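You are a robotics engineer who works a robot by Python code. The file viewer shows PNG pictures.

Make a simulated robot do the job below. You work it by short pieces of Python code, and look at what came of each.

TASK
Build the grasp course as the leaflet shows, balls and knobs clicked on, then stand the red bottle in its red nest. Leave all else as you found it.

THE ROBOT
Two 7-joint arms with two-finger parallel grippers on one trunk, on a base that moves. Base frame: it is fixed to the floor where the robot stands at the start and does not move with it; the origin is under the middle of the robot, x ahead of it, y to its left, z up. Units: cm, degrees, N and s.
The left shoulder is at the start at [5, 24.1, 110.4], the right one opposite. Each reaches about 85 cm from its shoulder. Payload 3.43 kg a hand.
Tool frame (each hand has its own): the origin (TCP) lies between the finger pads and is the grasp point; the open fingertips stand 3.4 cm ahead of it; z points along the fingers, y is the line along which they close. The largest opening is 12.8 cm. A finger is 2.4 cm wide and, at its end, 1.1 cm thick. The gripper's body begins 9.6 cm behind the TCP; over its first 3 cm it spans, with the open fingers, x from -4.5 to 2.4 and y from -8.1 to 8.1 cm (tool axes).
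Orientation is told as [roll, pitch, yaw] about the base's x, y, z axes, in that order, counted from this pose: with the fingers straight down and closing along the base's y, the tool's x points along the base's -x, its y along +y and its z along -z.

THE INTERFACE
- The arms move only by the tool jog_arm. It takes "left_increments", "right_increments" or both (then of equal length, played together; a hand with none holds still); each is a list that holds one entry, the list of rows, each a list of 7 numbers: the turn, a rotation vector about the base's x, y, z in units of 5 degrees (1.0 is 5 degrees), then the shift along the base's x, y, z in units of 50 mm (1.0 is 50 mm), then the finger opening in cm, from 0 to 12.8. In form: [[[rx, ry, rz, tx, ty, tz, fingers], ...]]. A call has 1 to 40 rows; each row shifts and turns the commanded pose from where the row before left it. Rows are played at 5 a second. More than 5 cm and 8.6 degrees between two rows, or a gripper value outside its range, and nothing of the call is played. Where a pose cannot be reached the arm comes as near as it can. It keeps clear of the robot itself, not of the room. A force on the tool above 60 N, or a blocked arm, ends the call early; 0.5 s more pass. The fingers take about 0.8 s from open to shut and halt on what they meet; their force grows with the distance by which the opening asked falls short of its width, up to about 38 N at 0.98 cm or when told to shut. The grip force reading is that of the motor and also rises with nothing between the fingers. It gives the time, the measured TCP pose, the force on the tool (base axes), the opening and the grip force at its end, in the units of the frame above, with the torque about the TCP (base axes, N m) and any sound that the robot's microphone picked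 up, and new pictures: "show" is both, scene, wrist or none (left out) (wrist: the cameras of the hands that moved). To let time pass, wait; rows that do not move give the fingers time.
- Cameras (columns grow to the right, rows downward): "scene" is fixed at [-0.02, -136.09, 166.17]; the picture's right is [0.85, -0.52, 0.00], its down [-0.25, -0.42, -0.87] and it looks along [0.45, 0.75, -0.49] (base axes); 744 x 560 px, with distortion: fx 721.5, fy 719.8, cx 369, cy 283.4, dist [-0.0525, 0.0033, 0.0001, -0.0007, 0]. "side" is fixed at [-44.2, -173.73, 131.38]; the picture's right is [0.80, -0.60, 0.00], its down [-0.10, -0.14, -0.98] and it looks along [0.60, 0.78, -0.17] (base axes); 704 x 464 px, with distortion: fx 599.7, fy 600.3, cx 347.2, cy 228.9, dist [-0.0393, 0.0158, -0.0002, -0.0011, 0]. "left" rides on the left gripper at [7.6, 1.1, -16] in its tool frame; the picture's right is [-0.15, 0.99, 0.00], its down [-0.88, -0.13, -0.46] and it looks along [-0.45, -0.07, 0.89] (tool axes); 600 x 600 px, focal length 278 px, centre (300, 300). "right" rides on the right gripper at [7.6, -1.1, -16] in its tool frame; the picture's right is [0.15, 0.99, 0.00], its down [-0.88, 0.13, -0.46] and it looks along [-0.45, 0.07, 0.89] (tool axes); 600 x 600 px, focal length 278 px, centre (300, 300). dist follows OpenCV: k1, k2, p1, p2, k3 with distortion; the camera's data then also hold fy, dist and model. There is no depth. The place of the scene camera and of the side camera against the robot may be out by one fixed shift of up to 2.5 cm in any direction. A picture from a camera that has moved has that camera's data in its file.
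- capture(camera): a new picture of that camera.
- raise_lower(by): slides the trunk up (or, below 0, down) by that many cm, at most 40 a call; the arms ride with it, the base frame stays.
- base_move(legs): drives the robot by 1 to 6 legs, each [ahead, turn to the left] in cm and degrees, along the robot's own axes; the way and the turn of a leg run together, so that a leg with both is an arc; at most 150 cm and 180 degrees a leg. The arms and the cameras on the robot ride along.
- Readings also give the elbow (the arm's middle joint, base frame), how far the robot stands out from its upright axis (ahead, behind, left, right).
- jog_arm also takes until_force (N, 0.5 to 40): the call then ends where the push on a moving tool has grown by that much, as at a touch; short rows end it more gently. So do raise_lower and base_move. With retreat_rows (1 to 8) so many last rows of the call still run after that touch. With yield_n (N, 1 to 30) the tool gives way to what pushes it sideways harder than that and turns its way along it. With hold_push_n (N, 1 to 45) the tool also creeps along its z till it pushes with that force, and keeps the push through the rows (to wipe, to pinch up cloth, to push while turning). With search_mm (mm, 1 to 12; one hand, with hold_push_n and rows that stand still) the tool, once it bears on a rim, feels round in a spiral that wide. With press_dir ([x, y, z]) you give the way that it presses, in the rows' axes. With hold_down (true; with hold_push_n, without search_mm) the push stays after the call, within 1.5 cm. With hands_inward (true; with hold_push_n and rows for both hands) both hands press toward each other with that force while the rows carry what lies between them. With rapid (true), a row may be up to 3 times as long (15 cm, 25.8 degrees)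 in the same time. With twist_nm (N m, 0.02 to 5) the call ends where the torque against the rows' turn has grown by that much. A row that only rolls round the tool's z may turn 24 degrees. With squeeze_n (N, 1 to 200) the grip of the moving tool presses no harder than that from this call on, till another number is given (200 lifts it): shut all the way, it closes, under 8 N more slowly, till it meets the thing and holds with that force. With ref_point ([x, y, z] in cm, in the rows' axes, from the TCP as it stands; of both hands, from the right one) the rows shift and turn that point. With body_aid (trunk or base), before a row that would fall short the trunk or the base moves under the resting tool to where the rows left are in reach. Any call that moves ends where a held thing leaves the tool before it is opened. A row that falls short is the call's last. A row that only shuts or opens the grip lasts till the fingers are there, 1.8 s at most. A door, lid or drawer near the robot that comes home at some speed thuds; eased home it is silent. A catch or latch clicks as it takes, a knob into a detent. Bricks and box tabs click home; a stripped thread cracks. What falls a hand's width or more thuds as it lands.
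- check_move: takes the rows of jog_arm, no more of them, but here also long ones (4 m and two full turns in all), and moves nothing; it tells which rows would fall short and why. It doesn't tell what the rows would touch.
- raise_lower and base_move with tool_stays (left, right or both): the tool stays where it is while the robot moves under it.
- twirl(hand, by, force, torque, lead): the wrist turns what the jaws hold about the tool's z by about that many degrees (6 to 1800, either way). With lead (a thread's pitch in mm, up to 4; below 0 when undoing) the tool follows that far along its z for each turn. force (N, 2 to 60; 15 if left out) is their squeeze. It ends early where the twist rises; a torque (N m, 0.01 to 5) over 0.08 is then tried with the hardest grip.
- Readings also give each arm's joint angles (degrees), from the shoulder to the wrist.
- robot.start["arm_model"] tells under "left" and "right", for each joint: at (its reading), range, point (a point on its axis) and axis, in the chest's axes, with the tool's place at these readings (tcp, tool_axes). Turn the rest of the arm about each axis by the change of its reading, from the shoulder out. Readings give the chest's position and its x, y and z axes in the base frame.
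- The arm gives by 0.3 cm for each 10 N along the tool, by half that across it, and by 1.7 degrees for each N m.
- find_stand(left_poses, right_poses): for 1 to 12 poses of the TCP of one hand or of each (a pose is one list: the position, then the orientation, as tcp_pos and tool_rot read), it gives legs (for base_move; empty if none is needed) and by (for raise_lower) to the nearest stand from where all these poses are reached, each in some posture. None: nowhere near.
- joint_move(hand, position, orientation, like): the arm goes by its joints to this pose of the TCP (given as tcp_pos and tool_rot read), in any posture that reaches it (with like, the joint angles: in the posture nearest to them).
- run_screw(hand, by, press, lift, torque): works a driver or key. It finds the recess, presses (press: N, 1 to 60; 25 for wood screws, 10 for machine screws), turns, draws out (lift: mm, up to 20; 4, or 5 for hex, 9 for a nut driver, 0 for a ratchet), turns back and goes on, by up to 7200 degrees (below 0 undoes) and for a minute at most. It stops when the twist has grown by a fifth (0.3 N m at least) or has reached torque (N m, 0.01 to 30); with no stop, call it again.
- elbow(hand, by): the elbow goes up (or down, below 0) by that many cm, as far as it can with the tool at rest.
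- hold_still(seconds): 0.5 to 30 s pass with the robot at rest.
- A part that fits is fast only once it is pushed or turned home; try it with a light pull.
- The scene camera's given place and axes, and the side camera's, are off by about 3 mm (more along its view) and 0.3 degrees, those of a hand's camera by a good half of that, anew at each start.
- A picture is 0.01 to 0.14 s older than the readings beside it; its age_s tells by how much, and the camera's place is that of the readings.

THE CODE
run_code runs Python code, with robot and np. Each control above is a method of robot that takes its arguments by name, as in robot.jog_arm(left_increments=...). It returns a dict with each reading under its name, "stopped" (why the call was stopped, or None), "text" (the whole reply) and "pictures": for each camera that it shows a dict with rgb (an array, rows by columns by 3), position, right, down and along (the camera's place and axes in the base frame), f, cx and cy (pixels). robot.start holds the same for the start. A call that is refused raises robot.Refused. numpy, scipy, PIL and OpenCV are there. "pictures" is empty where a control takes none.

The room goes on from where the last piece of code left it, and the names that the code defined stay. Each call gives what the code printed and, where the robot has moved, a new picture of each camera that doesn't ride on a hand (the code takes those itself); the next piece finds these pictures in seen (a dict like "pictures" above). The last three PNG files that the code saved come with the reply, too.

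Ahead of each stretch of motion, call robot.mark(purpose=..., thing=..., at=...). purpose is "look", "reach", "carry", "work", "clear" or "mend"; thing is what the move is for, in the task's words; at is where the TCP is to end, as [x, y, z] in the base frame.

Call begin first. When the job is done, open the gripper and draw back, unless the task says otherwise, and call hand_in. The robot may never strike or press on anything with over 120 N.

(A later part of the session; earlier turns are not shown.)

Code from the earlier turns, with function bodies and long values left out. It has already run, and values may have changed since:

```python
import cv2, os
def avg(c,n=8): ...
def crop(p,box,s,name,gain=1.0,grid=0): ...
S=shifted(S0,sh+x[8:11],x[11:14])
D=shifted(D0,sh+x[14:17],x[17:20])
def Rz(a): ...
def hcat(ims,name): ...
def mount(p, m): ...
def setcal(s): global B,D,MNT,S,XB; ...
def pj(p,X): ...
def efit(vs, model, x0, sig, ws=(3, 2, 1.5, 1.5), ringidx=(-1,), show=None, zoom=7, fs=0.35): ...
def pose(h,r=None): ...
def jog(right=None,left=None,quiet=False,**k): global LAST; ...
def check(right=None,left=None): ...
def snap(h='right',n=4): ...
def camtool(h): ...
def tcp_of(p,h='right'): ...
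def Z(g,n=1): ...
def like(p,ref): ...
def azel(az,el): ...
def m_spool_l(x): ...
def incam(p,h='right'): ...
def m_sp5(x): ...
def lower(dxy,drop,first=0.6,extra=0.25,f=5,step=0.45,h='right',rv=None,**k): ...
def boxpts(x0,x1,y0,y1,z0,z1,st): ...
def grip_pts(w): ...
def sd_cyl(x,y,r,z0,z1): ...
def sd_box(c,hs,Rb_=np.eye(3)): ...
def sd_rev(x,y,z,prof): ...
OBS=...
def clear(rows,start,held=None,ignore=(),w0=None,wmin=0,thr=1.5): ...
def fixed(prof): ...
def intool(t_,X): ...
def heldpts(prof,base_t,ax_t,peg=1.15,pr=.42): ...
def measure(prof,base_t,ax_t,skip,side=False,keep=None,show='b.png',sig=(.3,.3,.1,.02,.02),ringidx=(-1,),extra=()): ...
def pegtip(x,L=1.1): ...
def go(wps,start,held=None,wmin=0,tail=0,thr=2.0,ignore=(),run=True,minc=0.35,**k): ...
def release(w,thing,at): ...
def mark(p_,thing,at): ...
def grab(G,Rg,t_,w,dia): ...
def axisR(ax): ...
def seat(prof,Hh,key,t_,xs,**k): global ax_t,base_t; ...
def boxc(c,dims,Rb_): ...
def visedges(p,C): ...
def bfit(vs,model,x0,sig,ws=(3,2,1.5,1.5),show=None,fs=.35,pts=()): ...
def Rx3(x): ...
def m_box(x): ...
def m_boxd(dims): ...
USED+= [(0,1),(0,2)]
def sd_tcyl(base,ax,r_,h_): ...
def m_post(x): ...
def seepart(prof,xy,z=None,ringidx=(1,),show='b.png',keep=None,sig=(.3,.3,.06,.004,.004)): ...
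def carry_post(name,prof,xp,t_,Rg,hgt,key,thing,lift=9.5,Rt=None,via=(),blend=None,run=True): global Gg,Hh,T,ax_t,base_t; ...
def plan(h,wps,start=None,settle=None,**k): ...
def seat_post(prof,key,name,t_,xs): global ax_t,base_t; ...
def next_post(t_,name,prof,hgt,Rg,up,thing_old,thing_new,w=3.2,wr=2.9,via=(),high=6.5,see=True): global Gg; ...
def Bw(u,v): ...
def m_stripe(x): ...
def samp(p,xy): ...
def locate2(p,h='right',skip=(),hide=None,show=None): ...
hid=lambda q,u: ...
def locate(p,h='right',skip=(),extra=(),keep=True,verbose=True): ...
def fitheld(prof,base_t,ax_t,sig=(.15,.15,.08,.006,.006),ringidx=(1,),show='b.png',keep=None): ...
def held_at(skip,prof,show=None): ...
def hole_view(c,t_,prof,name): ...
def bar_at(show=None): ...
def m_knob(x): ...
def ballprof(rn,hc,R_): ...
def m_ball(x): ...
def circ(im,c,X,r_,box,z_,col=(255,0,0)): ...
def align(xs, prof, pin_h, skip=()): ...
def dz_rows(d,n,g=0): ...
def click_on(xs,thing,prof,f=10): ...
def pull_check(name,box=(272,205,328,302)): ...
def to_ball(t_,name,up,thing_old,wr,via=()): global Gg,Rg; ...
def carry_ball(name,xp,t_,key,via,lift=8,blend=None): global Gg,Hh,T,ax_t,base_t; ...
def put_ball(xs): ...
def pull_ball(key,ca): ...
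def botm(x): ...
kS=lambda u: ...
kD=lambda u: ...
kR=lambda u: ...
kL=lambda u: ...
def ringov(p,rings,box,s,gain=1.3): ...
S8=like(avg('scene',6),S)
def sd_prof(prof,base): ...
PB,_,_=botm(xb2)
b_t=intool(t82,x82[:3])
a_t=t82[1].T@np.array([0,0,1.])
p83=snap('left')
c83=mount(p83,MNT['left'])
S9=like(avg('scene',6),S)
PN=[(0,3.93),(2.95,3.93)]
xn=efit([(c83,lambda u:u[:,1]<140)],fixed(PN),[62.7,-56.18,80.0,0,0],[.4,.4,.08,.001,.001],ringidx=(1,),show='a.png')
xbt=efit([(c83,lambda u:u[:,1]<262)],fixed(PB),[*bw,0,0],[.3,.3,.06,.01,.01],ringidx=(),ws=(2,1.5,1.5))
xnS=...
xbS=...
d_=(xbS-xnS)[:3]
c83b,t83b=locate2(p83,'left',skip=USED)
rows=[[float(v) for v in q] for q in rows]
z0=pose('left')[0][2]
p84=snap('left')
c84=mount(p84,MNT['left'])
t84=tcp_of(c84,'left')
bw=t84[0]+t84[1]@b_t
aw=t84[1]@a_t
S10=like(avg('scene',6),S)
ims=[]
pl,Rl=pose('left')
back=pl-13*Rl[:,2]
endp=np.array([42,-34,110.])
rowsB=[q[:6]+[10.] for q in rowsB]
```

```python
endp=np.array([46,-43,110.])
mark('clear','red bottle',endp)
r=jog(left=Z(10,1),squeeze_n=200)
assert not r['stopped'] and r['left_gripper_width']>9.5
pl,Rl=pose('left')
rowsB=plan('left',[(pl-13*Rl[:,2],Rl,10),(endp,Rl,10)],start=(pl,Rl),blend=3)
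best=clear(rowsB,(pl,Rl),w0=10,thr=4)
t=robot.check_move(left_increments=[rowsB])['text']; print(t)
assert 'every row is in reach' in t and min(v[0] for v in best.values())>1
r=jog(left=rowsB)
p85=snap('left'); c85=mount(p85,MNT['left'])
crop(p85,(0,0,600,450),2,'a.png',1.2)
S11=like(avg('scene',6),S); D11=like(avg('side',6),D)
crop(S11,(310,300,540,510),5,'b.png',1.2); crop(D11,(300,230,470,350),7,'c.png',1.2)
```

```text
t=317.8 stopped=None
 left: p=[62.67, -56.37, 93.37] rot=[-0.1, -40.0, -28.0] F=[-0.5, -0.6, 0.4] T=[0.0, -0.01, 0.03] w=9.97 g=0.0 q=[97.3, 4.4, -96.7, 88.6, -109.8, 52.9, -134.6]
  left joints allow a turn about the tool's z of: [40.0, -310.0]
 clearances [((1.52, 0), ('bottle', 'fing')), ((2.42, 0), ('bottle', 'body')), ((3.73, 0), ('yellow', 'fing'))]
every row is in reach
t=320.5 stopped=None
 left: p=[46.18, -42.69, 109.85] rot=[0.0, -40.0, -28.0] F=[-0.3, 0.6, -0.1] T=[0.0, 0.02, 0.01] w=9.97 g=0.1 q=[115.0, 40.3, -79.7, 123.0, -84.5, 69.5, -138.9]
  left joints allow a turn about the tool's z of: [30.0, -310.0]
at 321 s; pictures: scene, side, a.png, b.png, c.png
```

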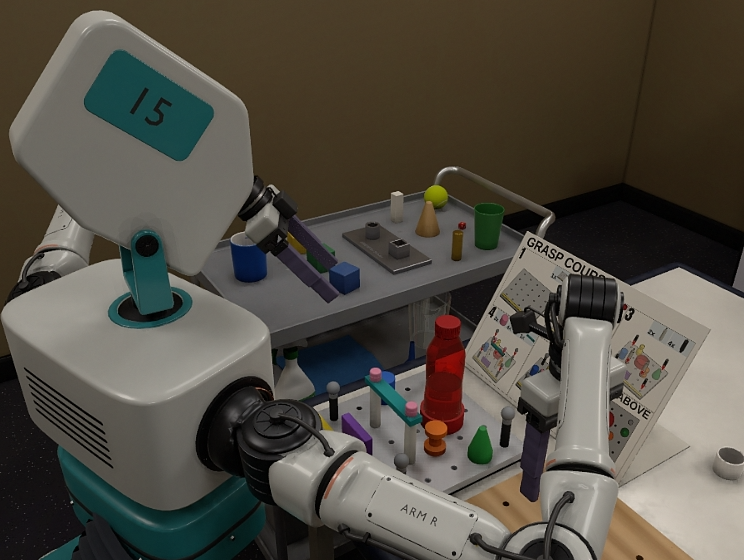

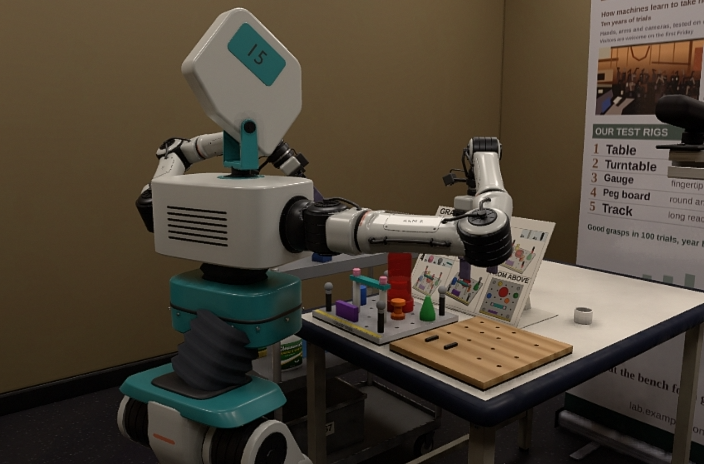

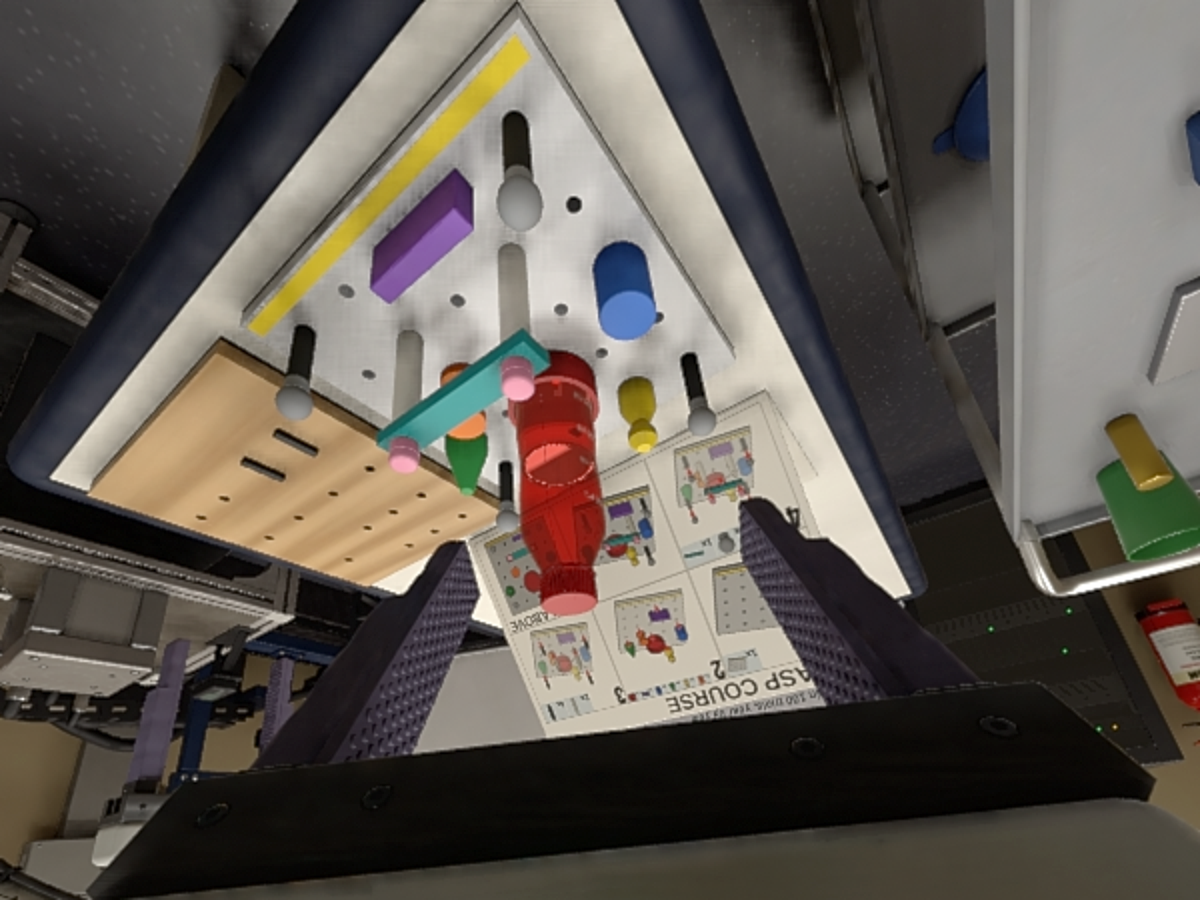

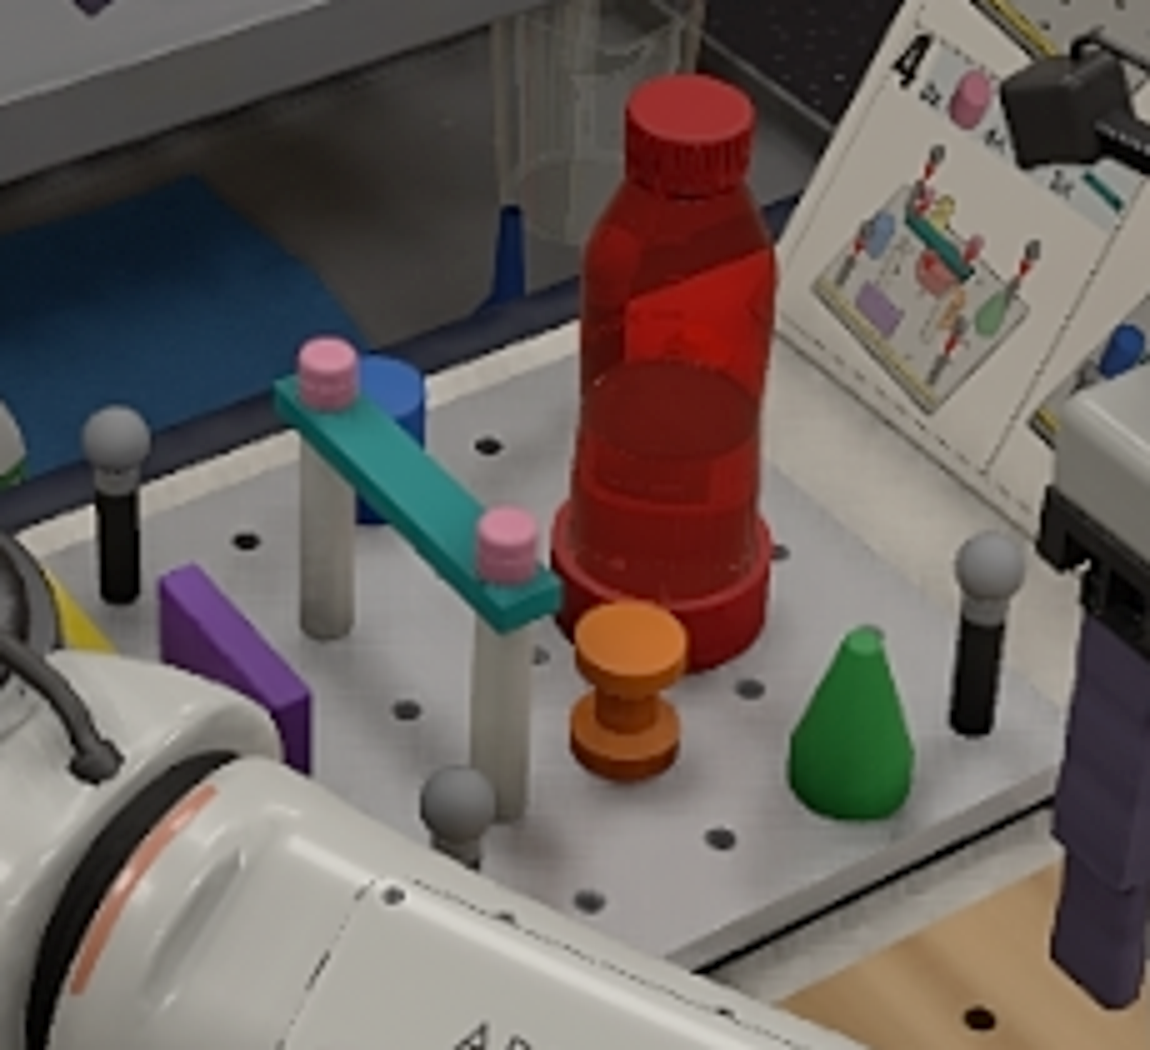

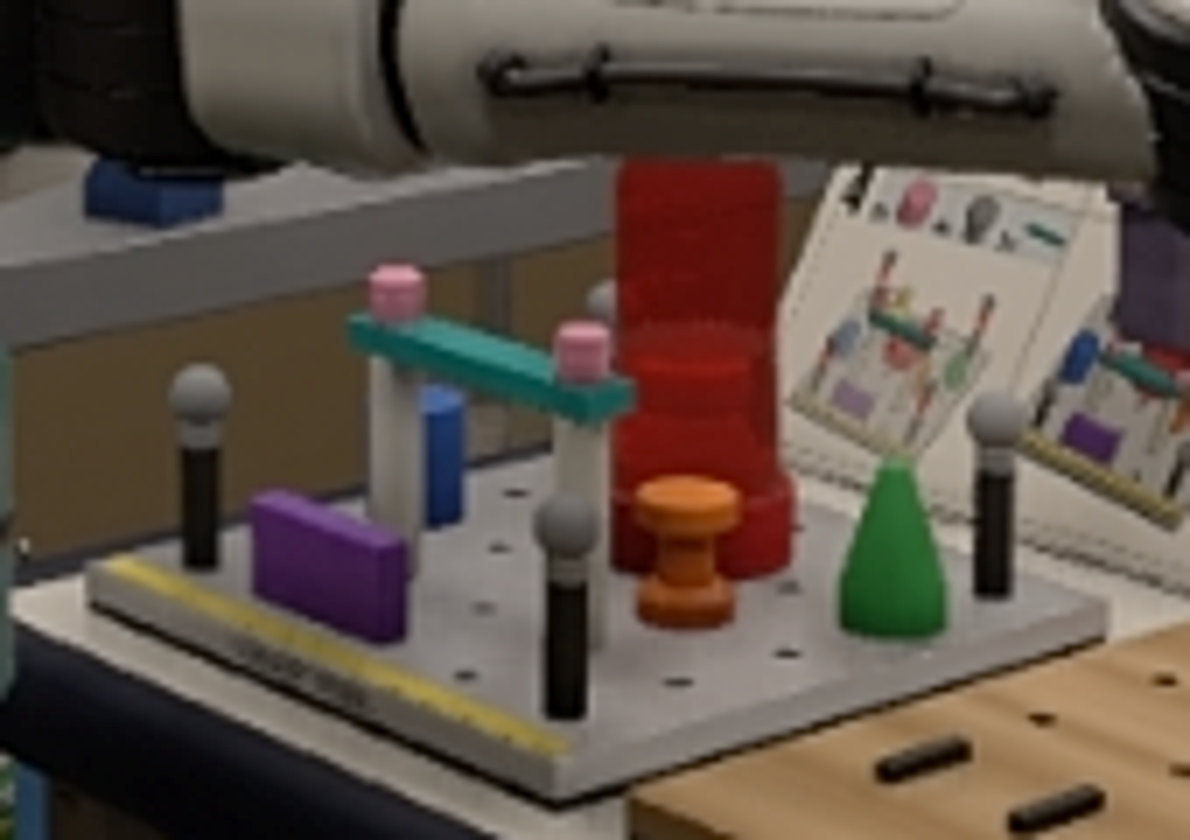

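```python
xf=efit([(S11,lambda u:u[:,1]<398),(c85,lambda u:u[:,1]>215),(D11,lambda u:(u[:,1]>256)&(u[:,1]<296)&(u[:,0]>400))],fixed(PB),[62.72,-56.22,80.65,0,0],[.3,.3,.3,.02,.02],show='c.png')
print('tilt deg',np.degrees(np.hypot(xf[3],xf[4])))
def blend(a,b):
    ga=cv2.cvtColor(a['rgb'],cv2.COLOR_RGB2GRAY); gb=cv2.cvtColor(b['rgb'],cv2.COLOR_RGB2GRAY)
    return np.dstack([ga,gb,gb])
crop(blend(S,S11),(0,0,744,560),2,'a.png',1.3); crop(blend(D,D11),(0,0,704,464),2,'b.png',1.3)
```

```text
fit [62.76, -56.066, 80.582, 0.001, -0.002] sd [0.034, 0.032, 0.019, 0.003, 0.002] n 355 med 0.19
tilt deg 0.13872180790015884
at 321 s; pictures: c.png, a.png, b.png
```

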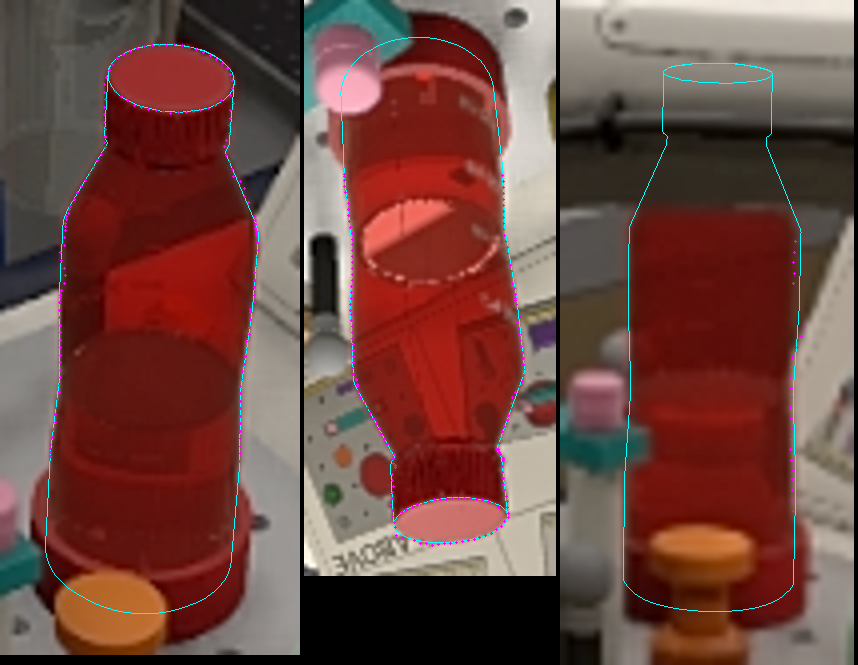

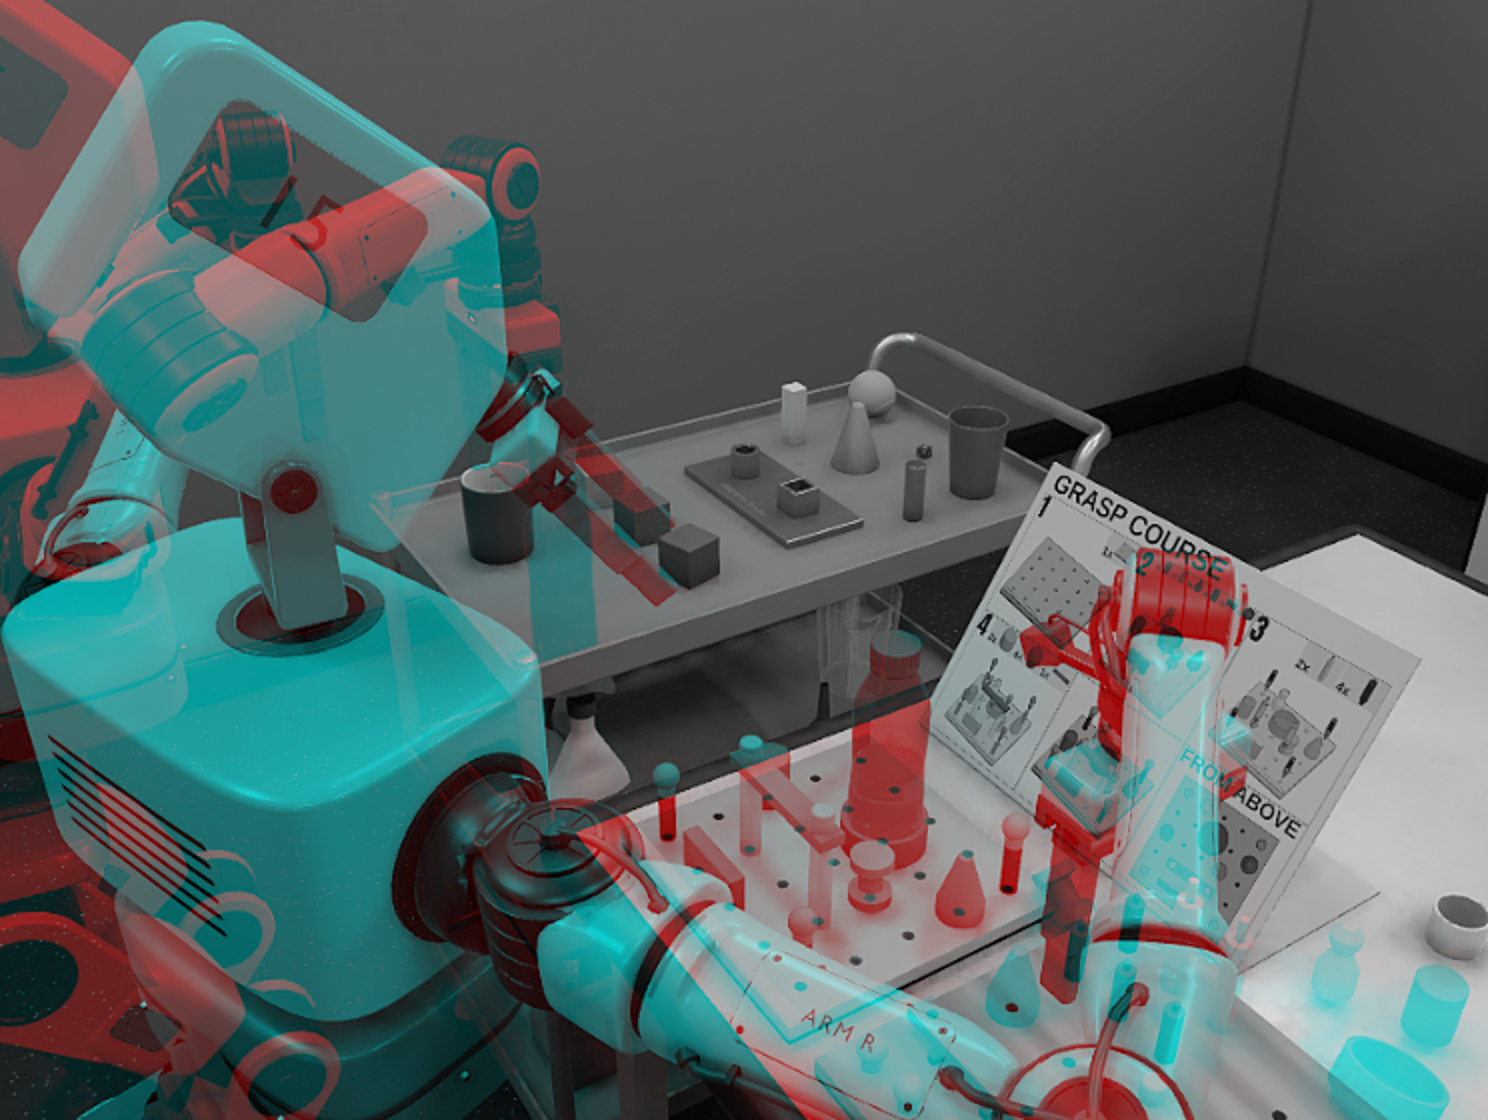

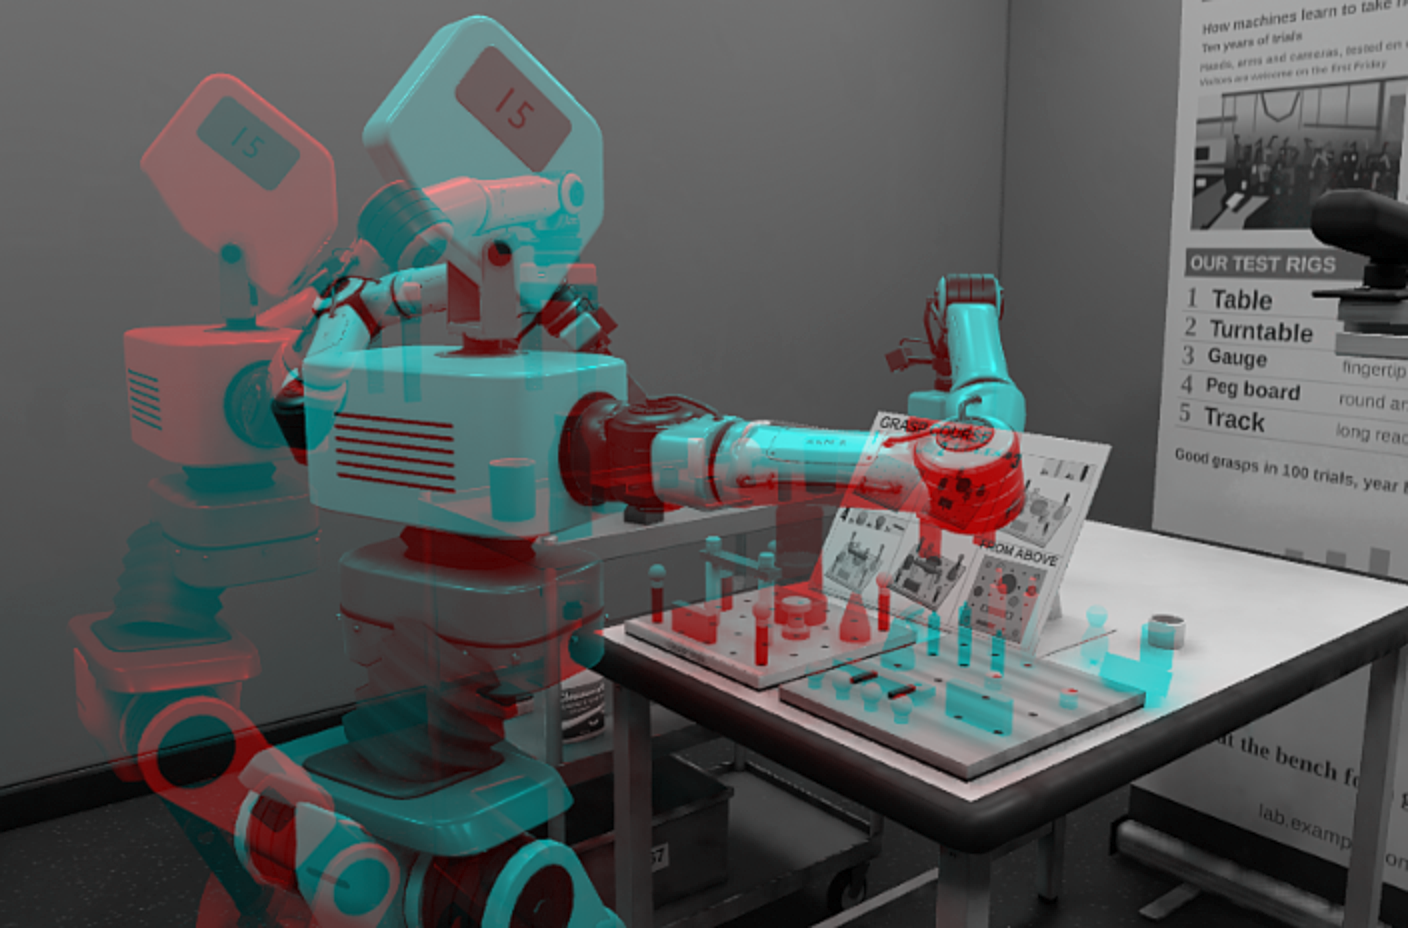

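Request:
hand_in()

```text
Handed in.
```

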